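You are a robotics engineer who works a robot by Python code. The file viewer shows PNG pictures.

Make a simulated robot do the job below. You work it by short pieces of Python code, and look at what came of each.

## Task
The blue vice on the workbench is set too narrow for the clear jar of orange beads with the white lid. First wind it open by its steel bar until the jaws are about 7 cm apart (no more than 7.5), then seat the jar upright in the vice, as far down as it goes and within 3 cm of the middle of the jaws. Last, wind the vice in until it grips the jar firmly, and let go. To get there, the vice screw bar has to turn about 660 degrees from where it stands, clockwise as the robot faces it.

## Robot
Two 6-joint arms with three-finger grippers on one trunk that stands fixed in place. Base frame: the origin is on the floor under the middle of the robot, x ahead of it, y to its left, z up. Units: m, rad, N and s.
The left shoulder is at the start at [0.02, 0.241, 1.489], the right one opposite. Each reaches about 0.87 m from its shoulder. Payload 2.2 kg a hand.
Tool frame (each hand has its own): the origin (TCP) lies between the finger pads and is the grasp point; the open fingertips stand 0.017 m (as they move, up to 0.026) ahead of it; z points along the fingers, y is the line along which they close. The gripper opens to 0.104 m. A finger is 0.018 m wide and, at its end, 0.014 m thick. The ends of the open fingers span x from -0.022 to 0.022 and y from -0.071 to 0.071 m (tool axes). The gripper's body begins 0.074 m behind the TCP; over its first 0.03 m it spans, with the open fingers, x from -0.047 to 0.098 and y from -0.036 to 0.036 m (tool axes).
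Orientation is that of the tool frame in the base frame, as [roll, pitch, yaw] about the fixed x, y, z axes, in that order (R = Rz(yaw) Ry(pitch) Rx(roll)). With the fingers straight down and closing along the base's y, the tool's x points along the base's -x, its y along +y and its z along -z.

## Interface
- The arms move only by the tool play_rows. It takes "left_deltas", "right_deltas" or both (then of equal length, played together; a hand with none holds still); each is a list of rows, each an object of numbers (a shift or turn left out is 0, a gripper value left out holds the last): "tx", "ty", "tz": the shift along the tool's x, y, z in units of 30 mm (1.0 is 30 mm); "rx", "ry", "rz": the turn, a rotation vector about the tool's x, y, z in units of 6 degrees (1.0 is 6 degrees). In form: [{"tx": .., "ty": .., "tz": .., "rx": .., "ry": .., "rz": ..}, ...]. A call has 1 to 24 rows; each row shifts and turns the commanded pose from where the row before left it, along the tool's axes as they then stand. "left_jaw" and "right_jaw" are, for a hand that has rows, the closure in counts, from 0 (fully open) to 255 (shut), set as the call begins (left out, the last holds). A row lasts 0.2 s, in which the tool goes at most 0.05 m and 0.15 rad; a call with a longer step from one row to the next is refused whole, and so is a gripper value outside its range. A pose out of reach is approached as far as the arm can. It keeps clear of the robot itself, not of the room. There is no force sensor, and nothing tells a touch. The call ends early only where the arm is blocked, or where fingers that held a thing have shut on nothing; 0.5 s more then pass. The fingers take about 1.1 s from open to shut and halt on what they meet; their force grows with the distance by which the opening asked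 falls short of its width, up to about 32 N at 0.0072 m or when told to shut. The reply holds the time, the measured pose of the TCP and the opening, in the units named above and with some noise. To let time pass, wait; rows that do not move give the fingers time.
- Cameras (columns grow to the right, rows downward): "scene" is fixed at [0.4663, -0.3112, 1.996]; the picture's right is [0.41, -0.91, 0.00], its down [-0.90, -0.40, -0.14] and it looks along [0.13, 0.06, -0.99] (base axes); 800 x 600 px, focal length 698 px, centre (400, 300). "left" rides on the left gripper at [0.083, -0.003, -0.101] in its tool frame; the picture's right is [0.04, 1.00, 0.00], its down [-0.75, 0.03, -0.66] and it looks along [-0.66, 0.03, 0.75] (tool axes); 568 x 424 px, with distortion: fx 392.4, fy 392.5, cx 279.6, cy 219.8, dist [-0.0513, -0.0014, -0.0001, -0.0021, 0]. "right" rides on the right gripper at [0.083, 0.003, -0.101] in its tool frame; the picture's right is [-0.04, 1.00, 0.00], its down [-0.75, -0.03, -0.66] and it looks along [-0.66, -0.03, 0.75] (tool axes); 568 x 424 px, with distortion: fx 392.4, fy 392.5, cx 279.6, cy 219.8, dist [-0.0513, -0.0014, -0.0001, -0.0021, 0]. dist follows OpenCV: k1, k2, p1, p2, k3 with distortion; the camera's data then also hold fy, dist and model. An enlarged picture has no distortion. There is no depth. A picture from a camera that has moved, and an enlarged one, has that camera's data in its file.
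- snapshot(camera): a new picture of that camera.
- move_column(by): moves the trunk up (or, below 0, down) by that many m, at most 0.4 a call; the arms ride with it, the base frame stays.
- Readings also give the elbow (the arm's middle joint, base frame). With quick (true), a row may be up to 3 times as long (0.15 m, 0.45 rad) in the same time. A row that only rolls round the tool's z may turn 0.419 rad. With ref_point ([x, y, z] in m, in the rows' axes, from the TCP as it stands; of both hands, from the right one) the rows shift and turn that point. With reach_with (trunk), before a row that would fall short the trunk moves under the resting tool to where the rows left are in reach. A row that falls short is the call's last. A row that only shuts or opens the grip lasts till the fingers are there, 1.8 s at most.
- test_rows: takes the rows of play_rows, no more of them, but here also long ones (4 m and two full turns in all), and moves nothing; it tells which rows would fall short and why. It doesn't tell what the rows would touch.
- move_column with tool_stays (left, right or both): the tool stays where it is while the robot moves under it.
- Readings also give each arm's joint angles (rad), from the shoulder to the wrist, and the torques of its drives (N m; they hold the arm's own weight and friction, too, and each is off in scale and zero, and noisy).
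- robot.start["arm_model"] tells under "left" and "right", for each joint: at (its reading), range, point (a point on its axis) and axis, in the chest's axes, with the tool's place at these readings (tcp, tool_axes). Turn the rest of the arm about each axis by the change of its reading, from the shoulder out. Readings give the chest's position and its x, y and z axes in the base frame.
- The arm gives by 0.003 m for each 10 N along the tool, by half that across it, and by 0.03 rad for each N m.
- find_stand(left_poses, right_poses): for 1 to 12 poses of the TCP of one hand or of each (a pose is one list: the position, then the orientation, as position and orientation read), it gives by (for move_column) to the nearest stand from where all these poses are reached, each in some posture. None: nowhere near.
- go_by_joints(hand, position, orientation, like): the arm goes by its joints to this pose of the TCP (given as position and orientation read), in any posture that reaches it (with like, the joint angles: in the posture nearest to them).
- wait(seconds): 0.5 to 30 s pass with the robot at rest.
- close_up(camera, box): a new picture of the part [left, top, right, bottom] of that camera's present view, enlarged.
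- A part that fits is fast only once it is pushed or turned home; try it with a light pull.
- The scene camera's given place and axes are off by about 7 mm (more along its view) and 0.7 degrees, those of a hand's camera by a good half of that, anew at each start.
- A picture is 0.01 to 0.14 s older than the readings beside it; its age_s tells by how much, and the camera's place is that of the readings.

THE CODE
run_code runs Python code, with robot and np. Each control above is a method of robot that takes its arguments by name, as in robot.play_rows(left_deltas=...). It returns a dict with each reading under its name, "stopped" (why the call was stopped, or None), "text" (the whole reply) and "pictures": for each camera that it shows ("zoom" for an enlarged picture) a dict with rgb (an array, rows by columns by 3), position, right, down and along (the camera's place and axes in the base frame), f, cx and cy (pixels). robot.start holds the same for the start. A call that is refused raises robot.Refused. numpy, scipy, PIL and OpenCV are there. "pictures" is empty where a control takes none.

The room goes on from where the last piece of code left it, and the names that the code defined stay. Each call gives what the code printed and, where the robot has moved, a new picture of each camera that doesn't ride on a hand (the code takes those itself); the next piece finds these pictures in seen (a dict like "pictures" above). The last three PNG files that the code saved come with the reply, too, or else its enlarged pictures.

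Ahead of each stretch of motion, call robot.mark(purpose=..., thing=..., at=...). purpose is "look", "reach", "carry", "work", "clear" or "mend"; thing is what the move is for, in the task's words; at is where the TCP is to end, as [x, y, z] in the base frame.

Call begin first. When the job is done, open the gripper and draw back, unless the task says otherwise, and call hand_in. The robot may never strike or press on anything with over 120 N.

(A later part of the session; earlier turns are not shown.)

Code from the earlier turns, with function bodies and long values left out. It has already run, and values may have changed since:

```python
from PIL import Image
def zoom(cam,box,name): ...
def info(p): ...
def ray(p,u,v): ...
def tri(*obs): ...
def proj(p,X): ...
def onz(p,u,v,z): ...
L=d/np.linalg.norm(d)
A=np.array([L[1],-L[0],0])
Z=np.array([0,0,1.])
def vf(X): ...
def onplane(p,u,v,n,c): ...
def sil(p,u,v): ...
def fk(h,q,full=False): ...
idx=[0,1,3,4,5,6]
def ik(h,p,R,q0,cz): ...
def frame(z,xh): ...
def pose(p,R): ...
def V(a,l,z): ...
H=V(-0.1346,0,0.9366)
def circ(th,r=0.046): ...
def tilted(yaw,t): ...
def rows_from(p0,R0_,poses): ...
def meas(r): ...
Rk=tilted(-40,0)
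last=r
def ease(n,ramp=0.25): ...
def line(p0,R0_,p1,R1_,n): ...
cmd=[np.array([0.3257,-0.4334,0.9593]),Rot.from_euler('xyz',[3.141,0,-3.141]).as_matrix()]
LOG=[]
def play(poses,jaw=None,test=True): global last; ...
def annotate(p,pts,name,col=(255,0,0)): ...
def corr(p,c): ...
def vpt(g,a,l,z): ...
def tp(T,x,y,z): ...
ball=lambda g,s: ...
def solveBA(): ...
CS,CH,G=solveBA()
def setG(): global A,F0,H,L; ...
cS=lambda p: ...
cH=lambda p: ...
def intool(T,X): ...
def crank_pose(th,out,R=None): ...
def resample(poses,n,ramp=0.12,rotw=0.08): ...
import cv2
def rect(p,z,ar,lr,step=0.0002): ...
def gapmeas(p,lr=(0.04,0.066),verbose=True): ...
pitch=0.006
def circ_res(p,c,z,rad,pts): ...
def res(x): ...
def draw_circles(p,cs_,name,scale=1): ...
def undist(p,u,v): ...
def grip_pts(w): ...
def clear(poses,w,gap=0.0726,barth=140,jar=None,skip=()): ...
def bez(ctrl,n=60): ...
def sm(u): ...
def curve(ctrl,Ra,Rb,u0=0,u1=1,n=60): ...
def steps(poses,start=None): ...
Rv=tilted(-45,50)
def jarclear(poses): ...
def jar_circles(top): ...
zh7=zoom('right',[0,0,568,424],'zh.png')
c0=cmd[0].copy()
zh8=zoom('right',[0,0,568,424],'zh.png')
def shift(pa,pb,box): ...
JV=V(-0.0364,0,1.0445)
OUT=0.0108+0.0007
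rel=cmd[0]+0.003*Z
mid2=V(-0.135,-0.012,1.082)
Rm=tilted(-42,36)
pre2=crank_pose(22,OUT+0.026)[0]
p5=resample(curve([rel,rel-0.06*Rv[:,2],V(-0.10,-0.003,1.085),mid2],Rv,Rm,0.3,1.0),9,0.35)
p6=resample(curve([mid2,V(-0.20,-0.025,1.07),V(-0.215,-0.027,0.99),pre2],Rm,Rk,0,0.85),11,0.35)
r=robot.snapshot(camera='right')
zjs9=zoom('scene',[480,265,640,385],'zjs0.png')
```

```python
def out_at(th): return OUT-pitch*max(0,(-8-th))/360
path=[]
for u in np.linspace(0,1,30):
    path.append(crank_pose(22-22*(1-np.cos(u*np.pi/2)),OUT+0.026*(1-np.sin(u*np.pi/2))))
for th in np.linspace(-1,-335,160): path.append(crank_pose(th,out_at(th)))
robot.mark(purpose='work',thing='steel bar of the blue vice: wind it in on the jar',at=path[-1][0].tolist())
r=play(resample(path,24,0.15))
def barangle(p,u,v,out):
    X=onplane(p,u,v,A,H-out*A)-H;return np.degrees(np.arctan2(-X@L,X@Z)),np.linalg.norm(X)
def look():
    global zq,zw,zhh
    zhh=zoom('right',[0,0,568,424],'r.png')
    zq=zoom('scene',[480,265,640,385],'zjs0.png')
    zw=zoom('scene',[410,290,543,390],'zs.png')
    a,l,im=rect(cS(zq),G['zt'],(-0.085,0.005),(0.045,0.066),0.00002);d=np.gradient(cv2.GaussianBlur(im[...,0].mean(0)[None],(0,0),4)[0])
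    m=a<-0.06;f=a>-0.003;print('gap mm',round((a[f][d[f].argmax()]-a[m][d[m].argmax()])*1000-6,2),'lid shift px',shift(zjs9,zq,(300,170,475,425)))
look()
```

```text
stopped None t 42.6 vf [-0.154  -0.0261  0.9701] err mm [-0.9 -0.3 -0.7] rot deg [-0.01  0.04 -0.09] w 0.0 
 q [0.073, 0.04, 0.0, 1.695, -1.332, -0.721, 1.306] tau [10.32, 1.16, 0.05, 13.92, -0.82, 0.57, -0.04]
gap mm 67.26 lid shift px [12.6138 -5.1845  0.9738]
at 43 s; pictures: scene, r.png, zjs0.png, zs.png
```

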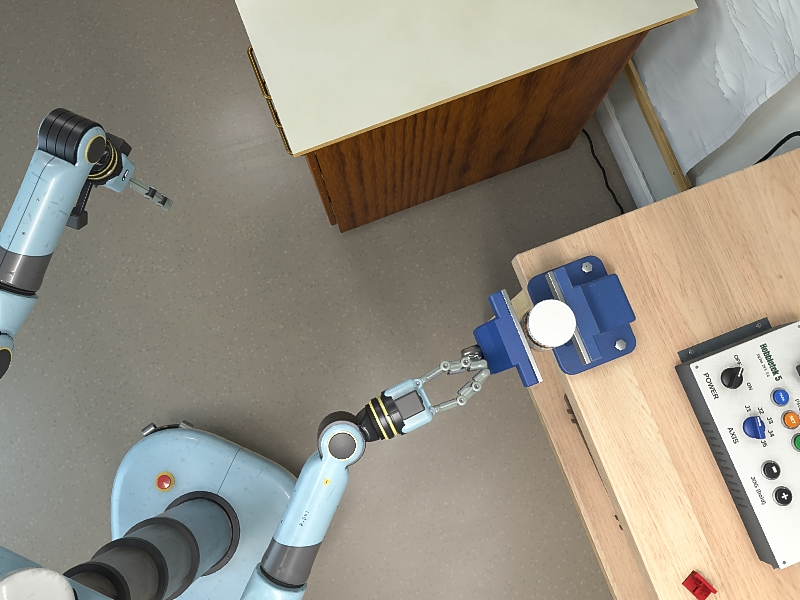

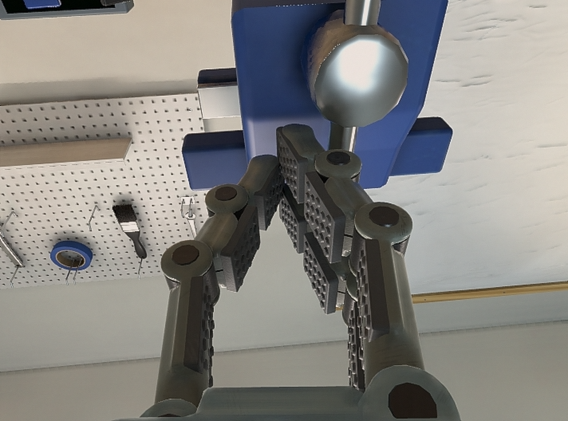

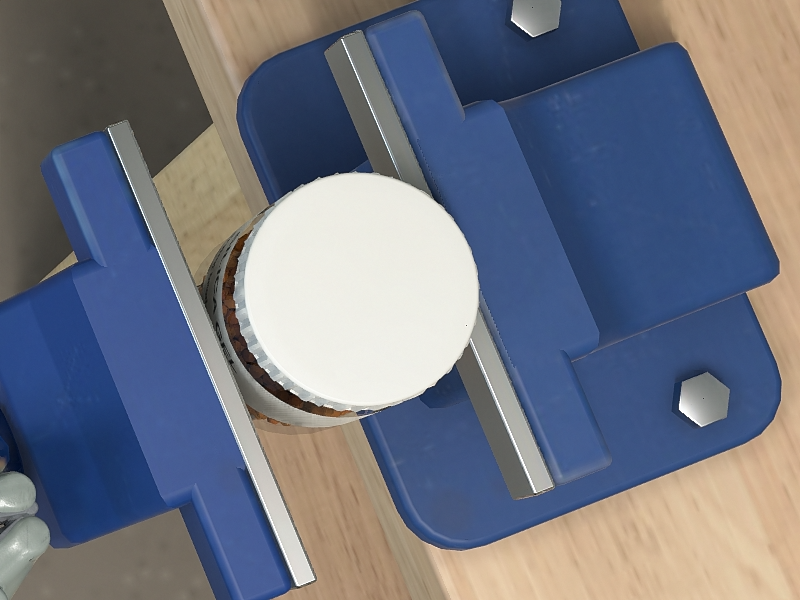

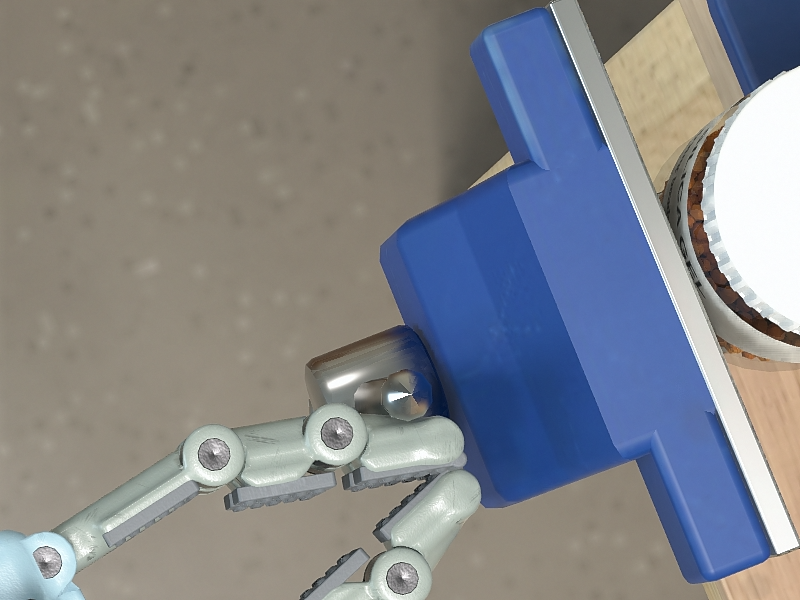

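```python
TH=-335
def wind(to,n,out=None):
    global TH
    ths=TH+(to-TH)*ease(n,0.3)
    r=play([crank_pose(t,out_at(t) if out is None else out) for t in ths]);TH=to
    p,R=meas(r);lag=(cmd[0]-p)@circ(to-90,1);print('   TH',TH,'lag mm',round(lag*1000,1));return r,lag
robot.mark(purpose='work',thing='steel bar of the blue vice: wind it in on the jar',at=crank_pose(-450,out_at(-450))[0].tolist())
r,lag=wind(-397,6)
while lag<0.003 and r['stopped'] is None and TH>-470:
    r,lag=wind(TH-11,2)
look()
```

```text
stopped None t 44.2 vf [-0.153   0.0252  0.964 ] err mm [-0.9  0.7 -1.5] rot deg [ 0.11 -0.04 -0.27] w 0.0 
 q [0.18, -0.058, 0.0, 1.548, -1.475, -0.712, 1.367] tau [11.01, 0.05, -0.01, 12.27, -0.61, 0.47, -0.01]
   TH -397 lag mm -1.5
stopped None t 45.1 vf [-0.1532  0.0318  0.9592] err mm [-1.2  0.5  0. ] rot deg [ 0.05 -0.03 -0.1 ] w 0.0 
 q [0.192, -0.066, 0.0, 1.51, -1.513, -0.71, 1.405] tau [11.01, -1.14, -0.01, 11.87, -0.68, 0.51, 0.04]
   TH -408 lag mm -0.3
stopped None t 46.0 vf [-0.1528  0.0359  0.9524] err mm [-1.  -1.1  0.8] rot deg [-0.01  0.01 -0.04] w 0.0 
 q [0.204, -0.073, 0.0, 1.475, -1.546, -0.71, 1.442] tau [11.22, -0.36, -0.01, 11.89, -0.76, 0.29, 0.04]
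   TH -419 lag mm 1.2
stopped None t 46.9 vf [-0.1526  0.0399  0.9431] err mm [-1.  -1.1 -0.1] rot deg [ 0.05 -0.   -0.05] w 0.0 
 q [0.213, -0.079, 0.0, 1.435, -1.587, -0.71, 1.489] tau [11.37, -0.16, -0.04, 12.4, -0.69, 0.17, -0.04]
   TH -430 lag mm 0.3
stopped None t 47.8 vf [-0.1509  0.0423  0.9356] err mm [ 0.5 -1.   1.5] rot deg [-0.01 -0.09 -0.13] w 0.0 
 q [0.222, -0.079, 0.0, 1.4, -1.621, -0.712, 1.532] tau [10.84, -1.05, 0.1, 11.26, -0.48, 0.05, -0.04]
   TH -441 lag mm 1.7
stopped None t 48.7 vf [-0.1499  0.0446  0.925 ] err mm [1.3 0.6 0.3] rot deg [-0.01 -0.15 -0.15] w 0.0 
 q [0.227, -0.077, 0.0, 1.358, -1.662, -0.714, 1.588] tau [10.15, -0.44, 0.01, 11.93, -0.53, -0.06, -0.04]
   TH -452 lag mm 0.3
stopped None t 49.5 vf [-0.1517  0.0434  0.9149] err mm [-0.7  0.7 -0.5] rot deg [ 0.05 -0.08 -0.06] w 0.0 
 q [0.229, -0.073, 0.0, 1.326, -1.691, -0.717, 1.632] tau [10.36, -0.18, -0.02, 10.92, -0.55, -0.22, 0.0]
   TH -463 lag mm -0.3
stopped None t 50.3 vf [-0.151   0.0388  0.9088] err mm [-0.1 -0.9  2.3] rot deg [-0.01 -0.18 -0.11] w 0.0 
 q [0.225, -0.068, 0.0, 1.307, -1.716, -0.717, 1.669] tau [7.52, 0.42, 0.06, 8.43, 0.3, -0.55, 0.07]
   TH -474 lag mm 1.8
gap mm 64.9 lid shift px [13.3629 -5.9253  0.9687]
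at 50 s; pictures: scene, r.png, zjs0.png, zs.png
```

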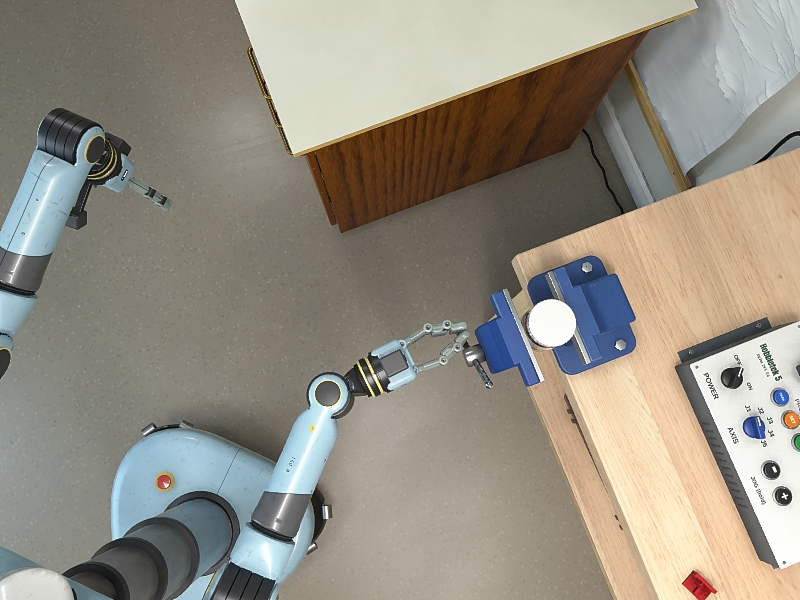

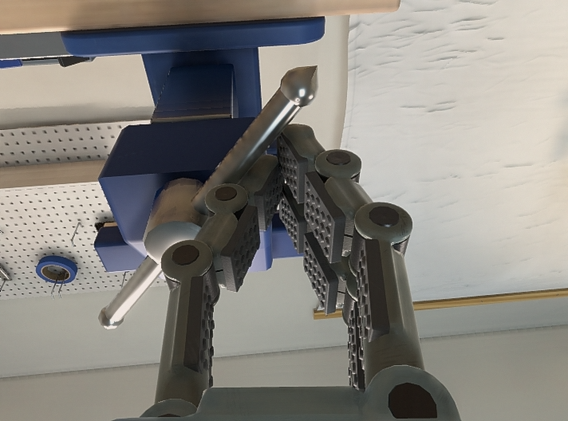

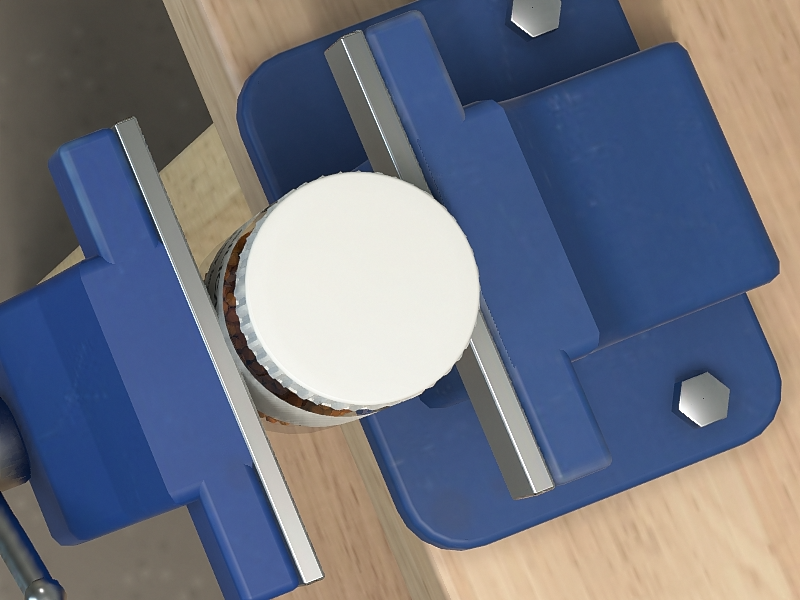

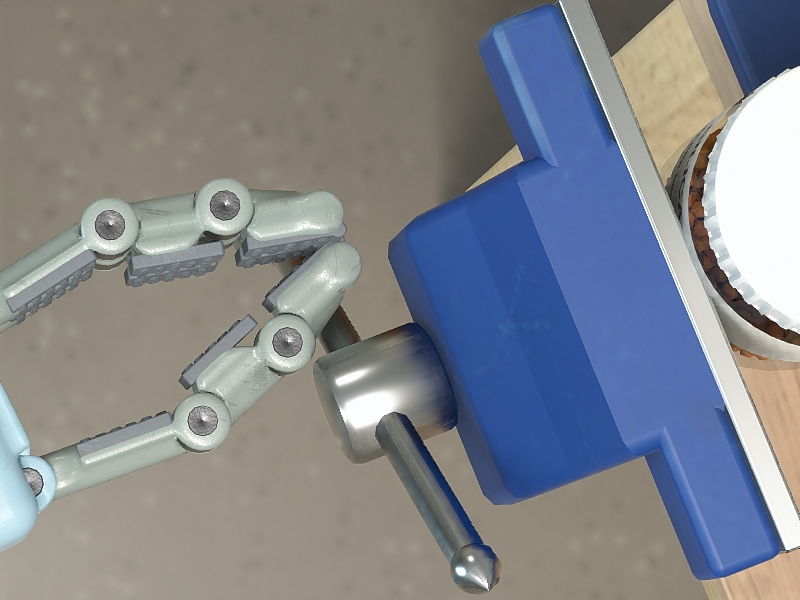

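```python
def force(r,ref):
    P_,Rt,pts,axs=fk('right',r['right_joint angles'],True);X=P_+Rt@[0.01,0,0.012]
    Jm=np.array([np.cross(axs[i],X-pts[i]) for i in idx]);d=(np.array(r['right_joint torques'])-ref)[idx];w=1/np.array([.7,.7,.5,.15,.12,.1])
    F=np.linalg.lstsq(Jm*w[:,None],d*w,rcond=None)[0];return np.array([F@A,F@L,F[2]])
ref=np.mean([LOG[-3]['right_joint torques'],LOG[-2]['right_joint torques']],axis=0)
print('extra force a,l,z',force(LOG[-1],ref));print('bar',barangle(cS(zw),476,568,0.003),barangle(cH(zhh),300,85,0.003))
zw0=zw
r,lag=wind(-480,3);print('extra force a,l,z',force(r,ref))
look();s_=shift(zw0,zw,(448,540,504,590));print(s_,barangle(cS(zw),476+s_[0],568+s_[1],0.003))
```

```text
extra force a,l,z [ 2.9663 -1.8963 -5.8159]
bar (np.float64(39.48796104783365), np.float64(0.07647620193934196)) (np.float64(-138.75841100900863), np.float64(0.0749273485254965))
stopped None t 51.4 vf [-0.1518  0.0387  0.9051] err mm [-1.1  1.3  3.2] rot deg [-0.01 -0.17 -0.22] w 0.0 
 q [0.222, -0.065, 0.0, 1.295, -1.726, -0.717, 1.688] tau [8.81, 0.72, 0.02, 8.25, 0.05, -0.67, 0.09]
   TH -480 lag mm 3.4
extra force a,l,z [ 4.0208 -2.1967 -4.8584]
gap mm 64.76 lid shift px [13.5277 -6.0188  0.9666]
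[ -8.8196 -33.4568   0.8368] (np.float64(31.18616667911333), np.float64(0.077966398477665))
at 51 s; pictures: scene, r.png, zjs0.png, zs.png
```

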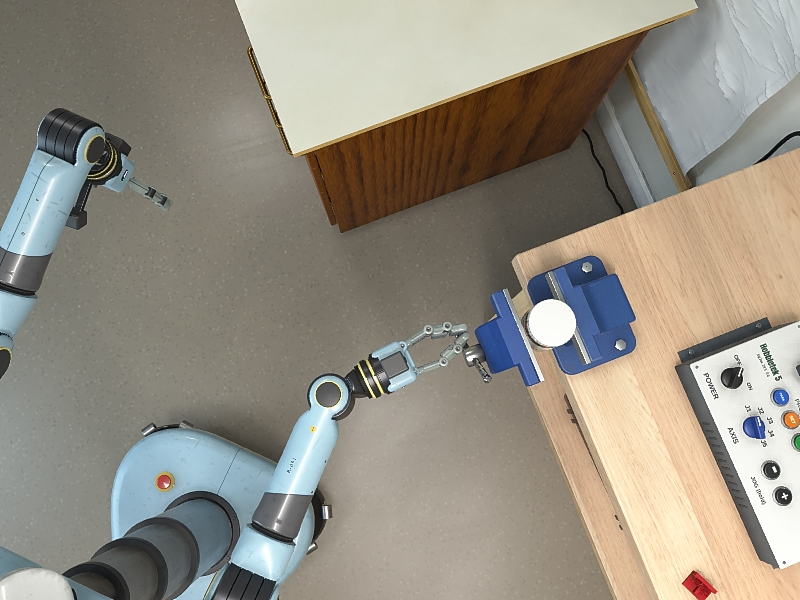

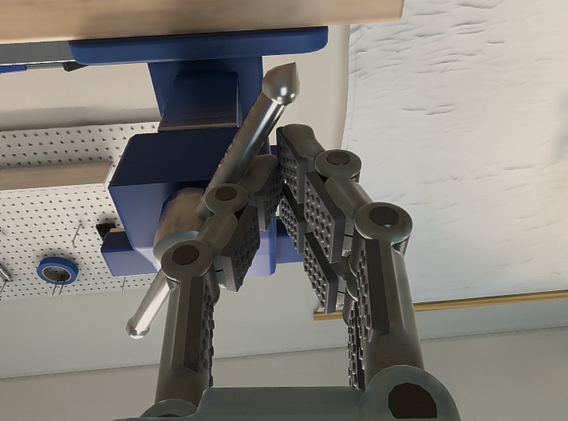

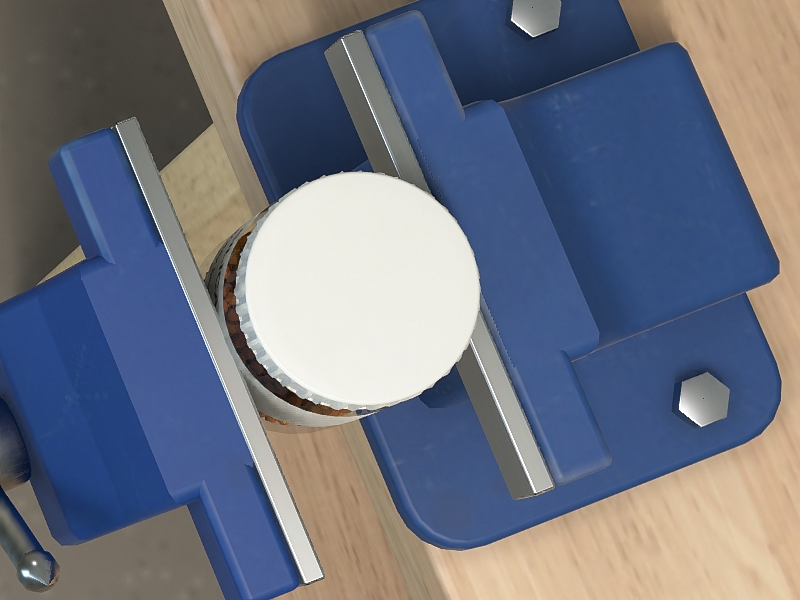

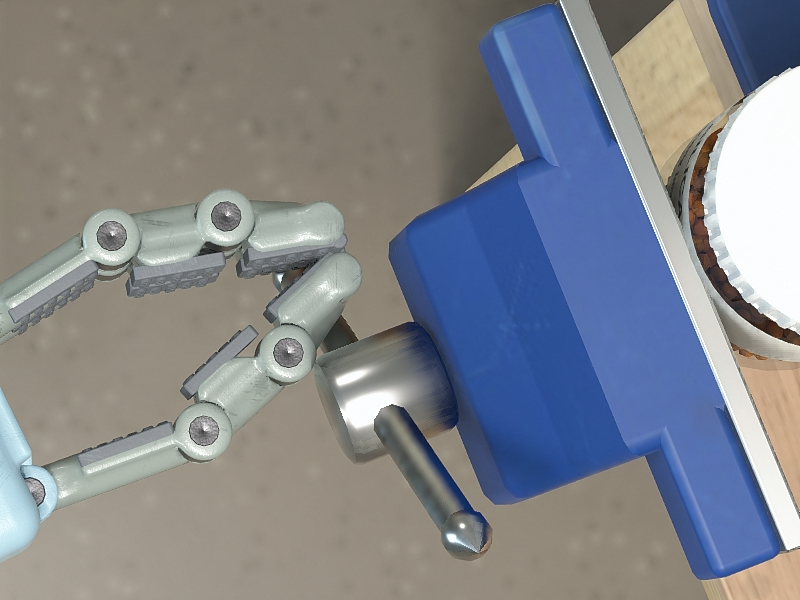

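```python
r,lag=wind(-493,4);F=force(r,ref);print('extra force a,l,z',F,np.linalg.norm(F))
look()
```

```text
stopped None t 52.7 vf [-0.1513  0.0331  0.8964] err mm [-0.8  2.3  3.4] rot deg [-0.18 -0.26 -0.21] w 0.0 
 q [0.215, -0.054, 0.0, 1.281, -1.747, -0.717, 1.724] tau [6.6, 1.83, -0.04, 7.51, 0.48, -1.23, 0.12]
   TH -493 lag mm 4.1
extra force a,l,z [ 4.3359 -5.2498 -6.99  ] 9.758096474220043
gap mm 64.6 lid shift px [13.8461 -6.1164  0.9653]
at 53 s; pictures: scene, r.png, zjs0.png, zs.png
```

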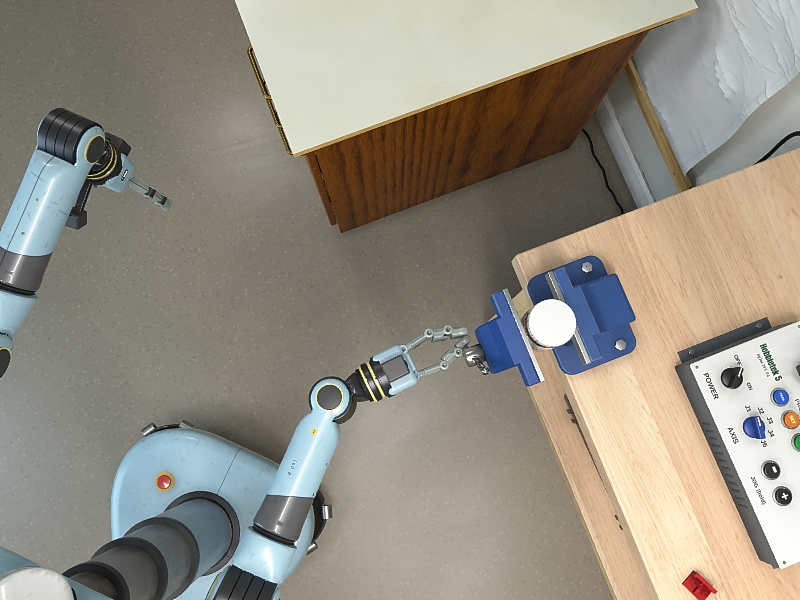

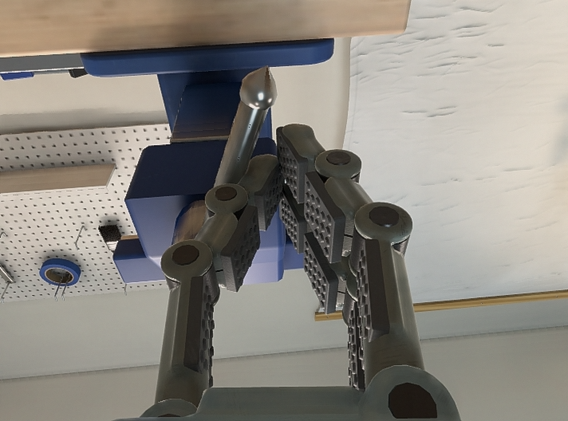

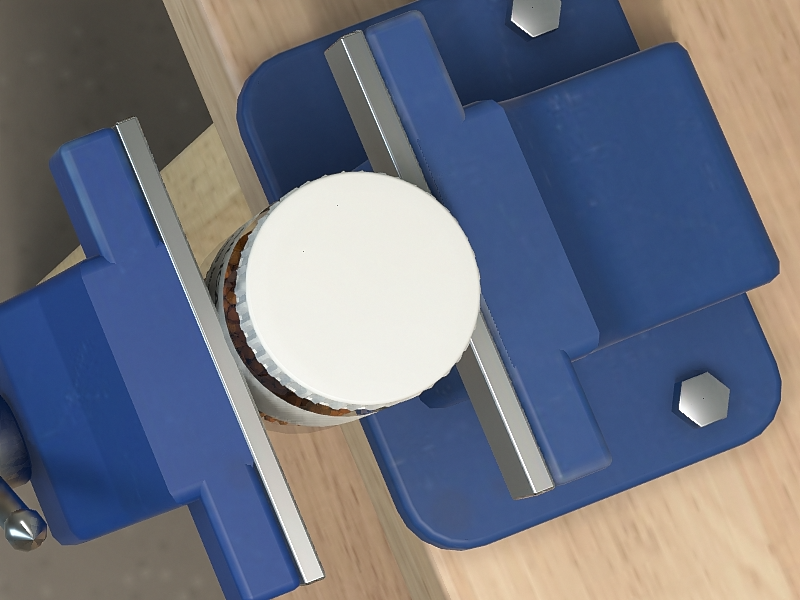

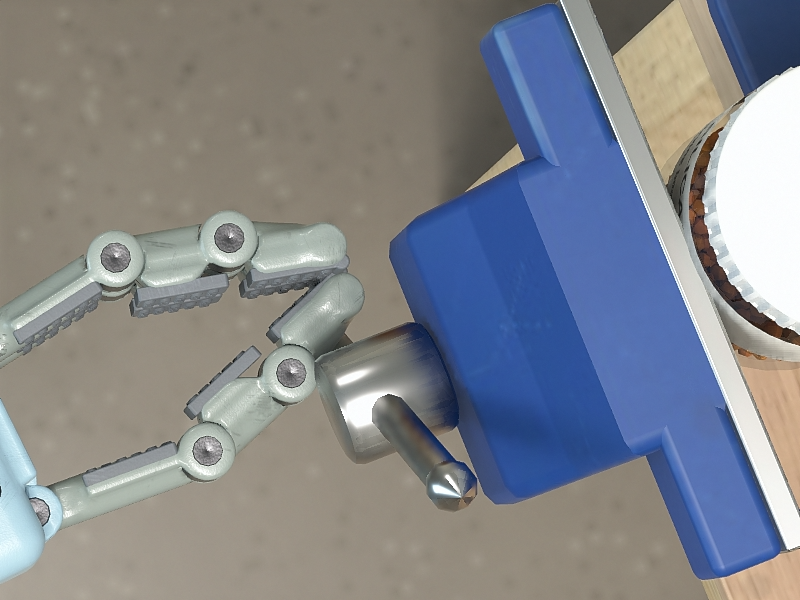

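```python
r,lag=wind(-517,6);F=force(r,ref);print('extra force a,l,z',F,np.linalg.norm(F))
look()
```

```text
stopped None t 54.2 vf [-0.1531  0.0268  0.8922] err mm [-2.9 12.7 10.9] rot deg [-1.04 -0.78 -0.12] w 0.0 
 q [0.192, -0.035, 0.0, 1.288, -1.761, -0.7, 1.766] tau [-3.96, 7.87, 0.01, -0.07, 2.73, -5.5, 0.14]
   TH -517 lag mm 16.0
extra force a,l,z [  8.4114 -26.2184 -19.849 ] 33.94318722809464
gap mm 64.48 lid shift px [14.0206 -6.1906  0.9646]
at 54 s; pictures: scene, r.png, zjs0.png, zs.png
```

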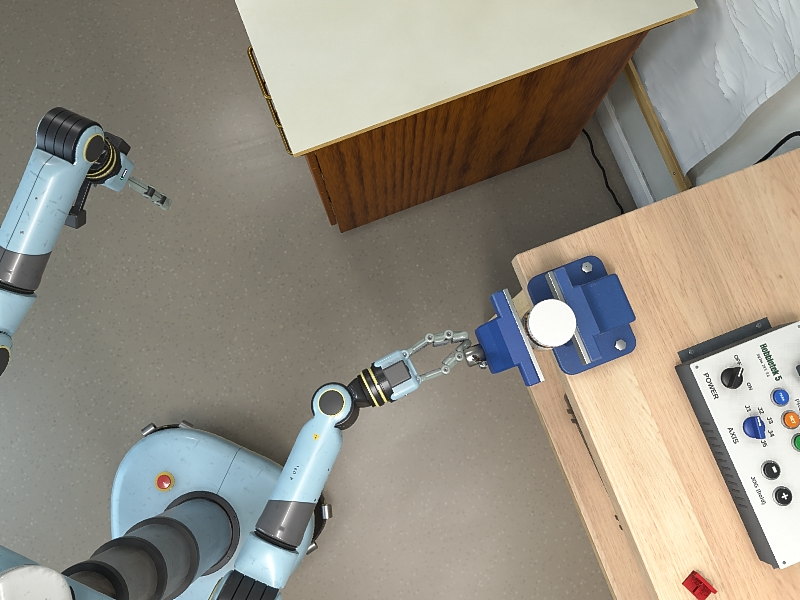

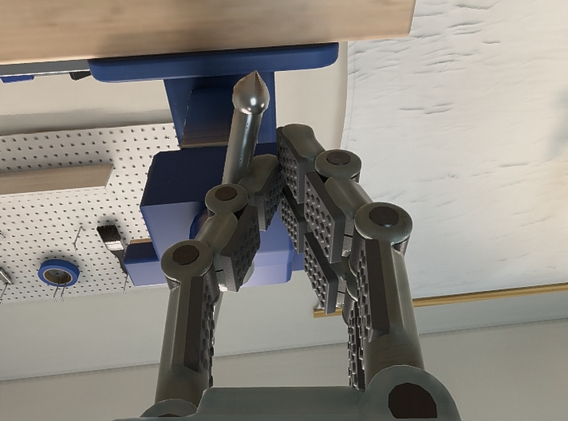

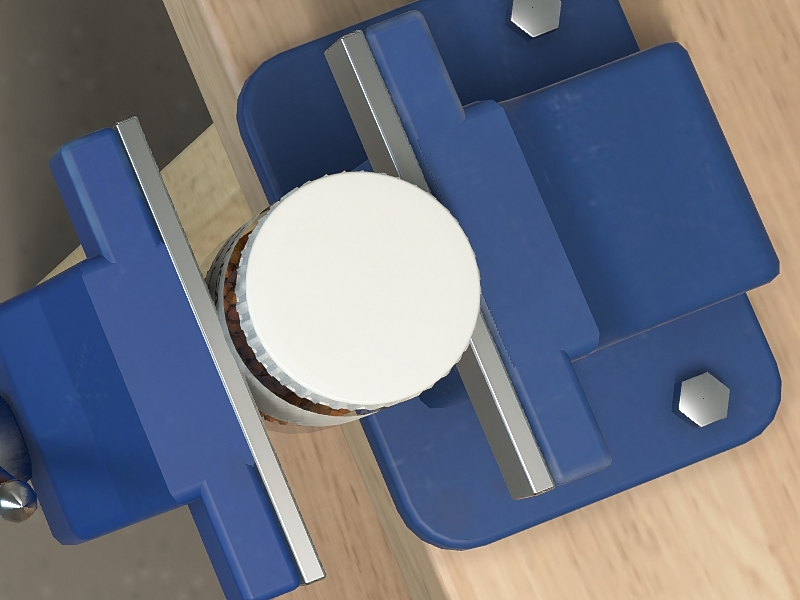

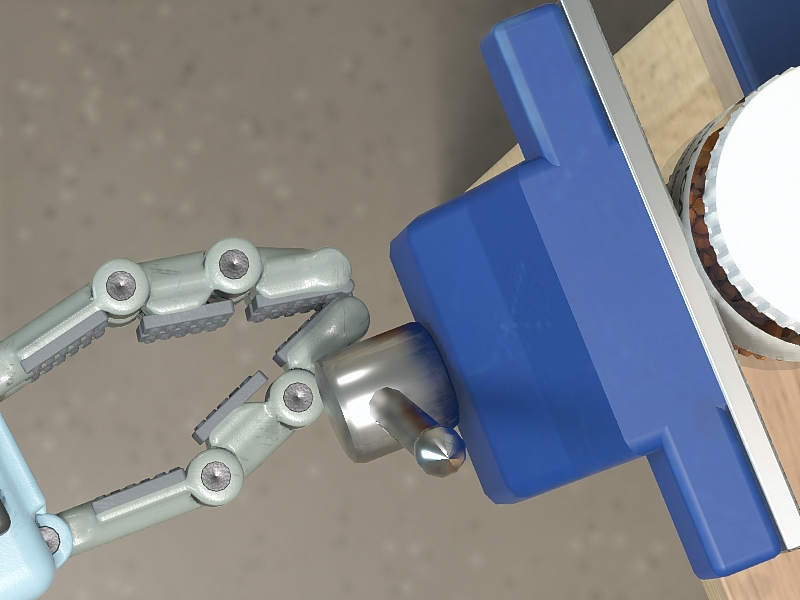

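```python
zw_t=zw
c0=cmd[0].copy();b1=V(-0.195,0.02,0.897);fin=V(-0.25,-0.06,0.95)
p7=resample(curve([c0,V(-0.150,0.040,0.900),V(-0.17,0.034,0.897),b1],Rk,Rk),7,0.35)
for p,R in p7: print(vf(p))
p8=resample(curve([b1,V(-0.235,0.0,0.905),fin],Rk,tilted(-32,8)),7,0.35)
clear(p8,0.104,gap=0.0645,barth=12)
t=robot.test_rows(right_deltas=rows_from(cmd[0],cmd[1],p7+p8))['text'];print(t);assert 'every row' in t
robot.mark(purpose='clear',thing='steel bar of the blue vice',at=fin.tolist())
r=play(p7,test=False);assert r['stopped'] is None
r=play(p8,jaw=0)
look();print('bar shift',shift(zw_t,zw,(412,425,470,480)))
```

```text
[-0.1502  0.0172  0.8835]
[-0.1519  0.025   0.8894]
[-0.1596  0.0316  0.8952]
[-0.1714  0.0307  0.8971]
[-0.1828  0.0263  0.8971]
[-0.1916  0.0218  0.897 ]
[-0.195  0.02   0.897]
{}
every row is in reach
stopped None t 56.0 vf [-0.1968  0.0189  0.8962] err mm [-1.8 -1.1 -0.8] rot deg [ 0.05  0.15 -0.16] w 0.0 
 q [0.091, -0.119, 0.0, 1.433, -1.768, -0.716, 1.676] tau [10.08, -1.32, -0.1, 12.91, -1.03, -0.22, 0.02]
stopped None t 58.0 vf [-0.2502 -0.0588  0.9492] err mm [-0.2  1.2 -0.8] rot deg [-0.02  0.01 -0.03] w 0.1038 
 q [-0.239, -0.031, 0.0, 2.03, -1.07, -0.639, 1.025] tau [5.58, -0.07, 0.0, 13.17, -0.71, 0.79, 0.08]
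gap mm 64.48 lid shift px [14.0247 -6.1945  0.9649]
bar shift [-0.2275 -0.9079  0.969 ]
at 58 s; pictures: scene, r.png, zjs0.png, zs.png
```

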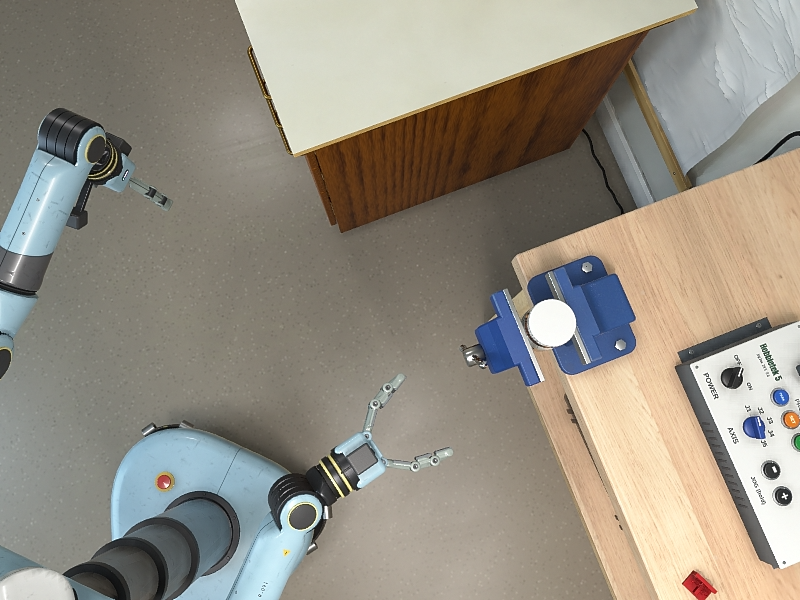

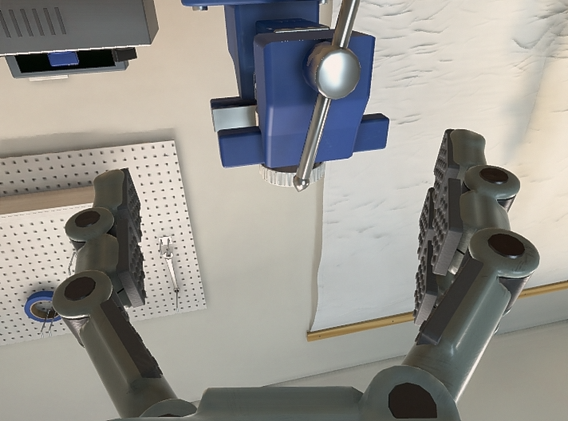

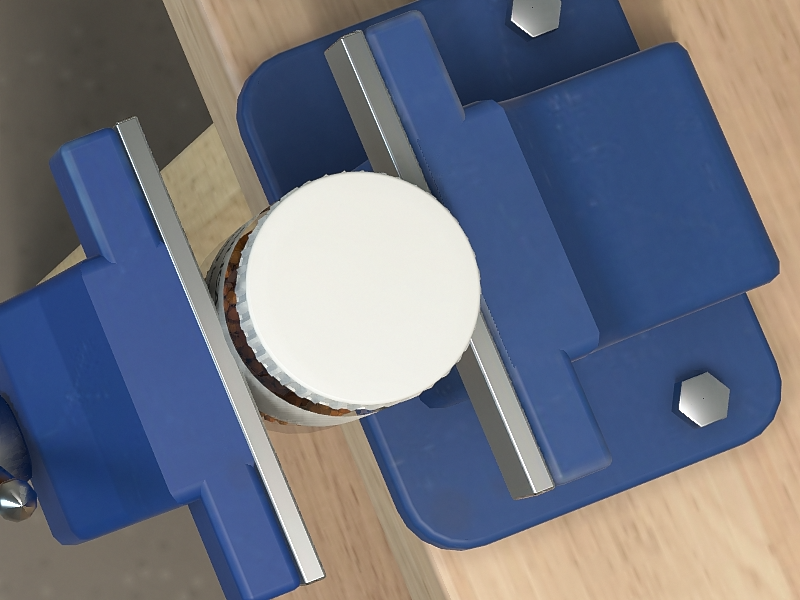

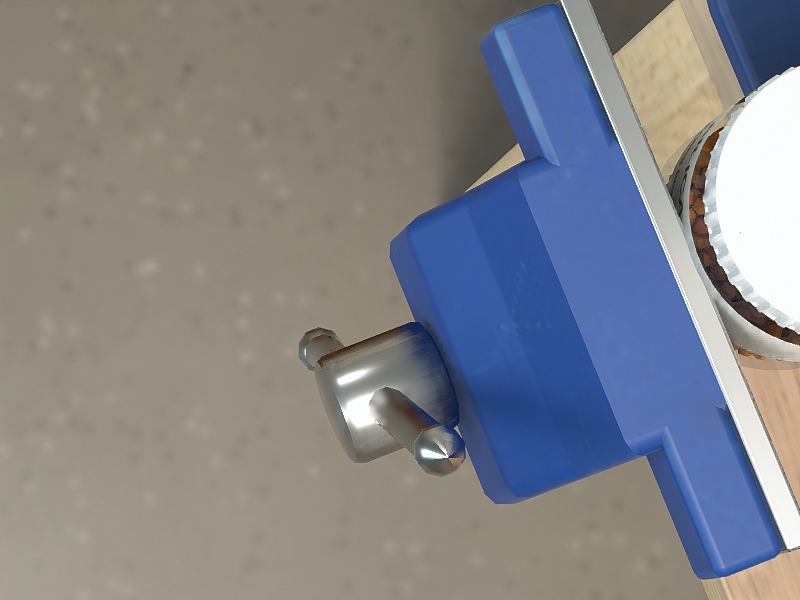

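```python
top=V(-0.0323,0,1.0445)
print('lid centre',vf(onz(cS(zq),364,288,1.0445)))
draw_circles(cS(zq),jar_circles(top),'a.png',1)
zz=zoom('right',[200,90,400,240],'b.png');draw_circles(cH(zz),jar_circles(top)[:2],'b.png',2)
```

```text
lid centre [-0.0324 -0.0003  1.0445]
at 58 s; pictures: a.png, b.png
```

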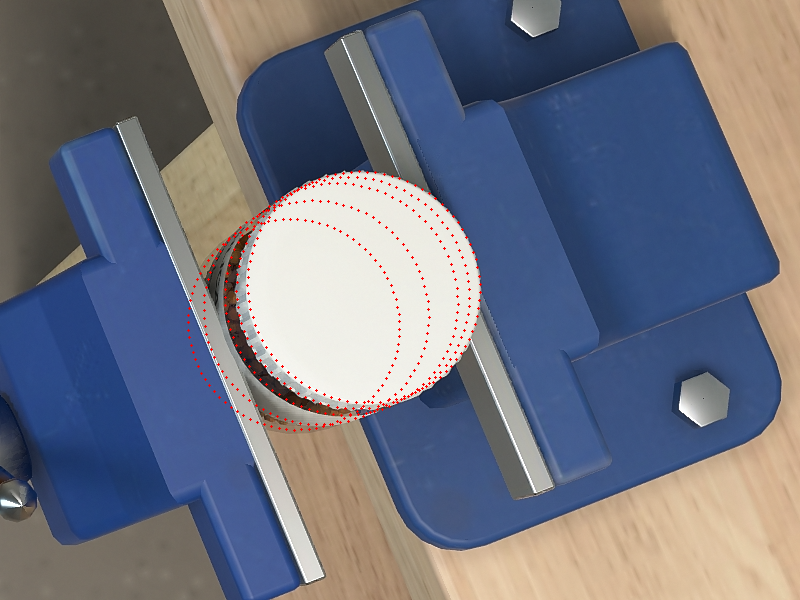

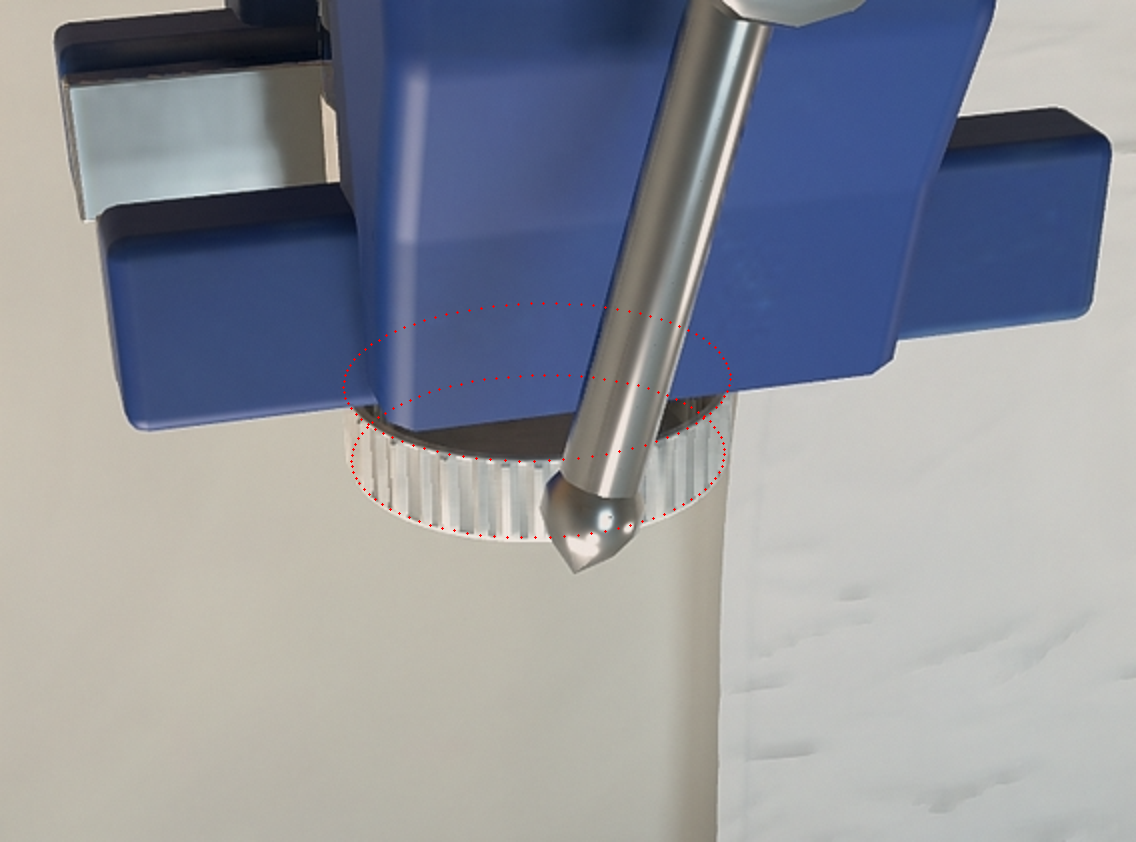

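Request:
hand_in()

```text
Handed in.
```

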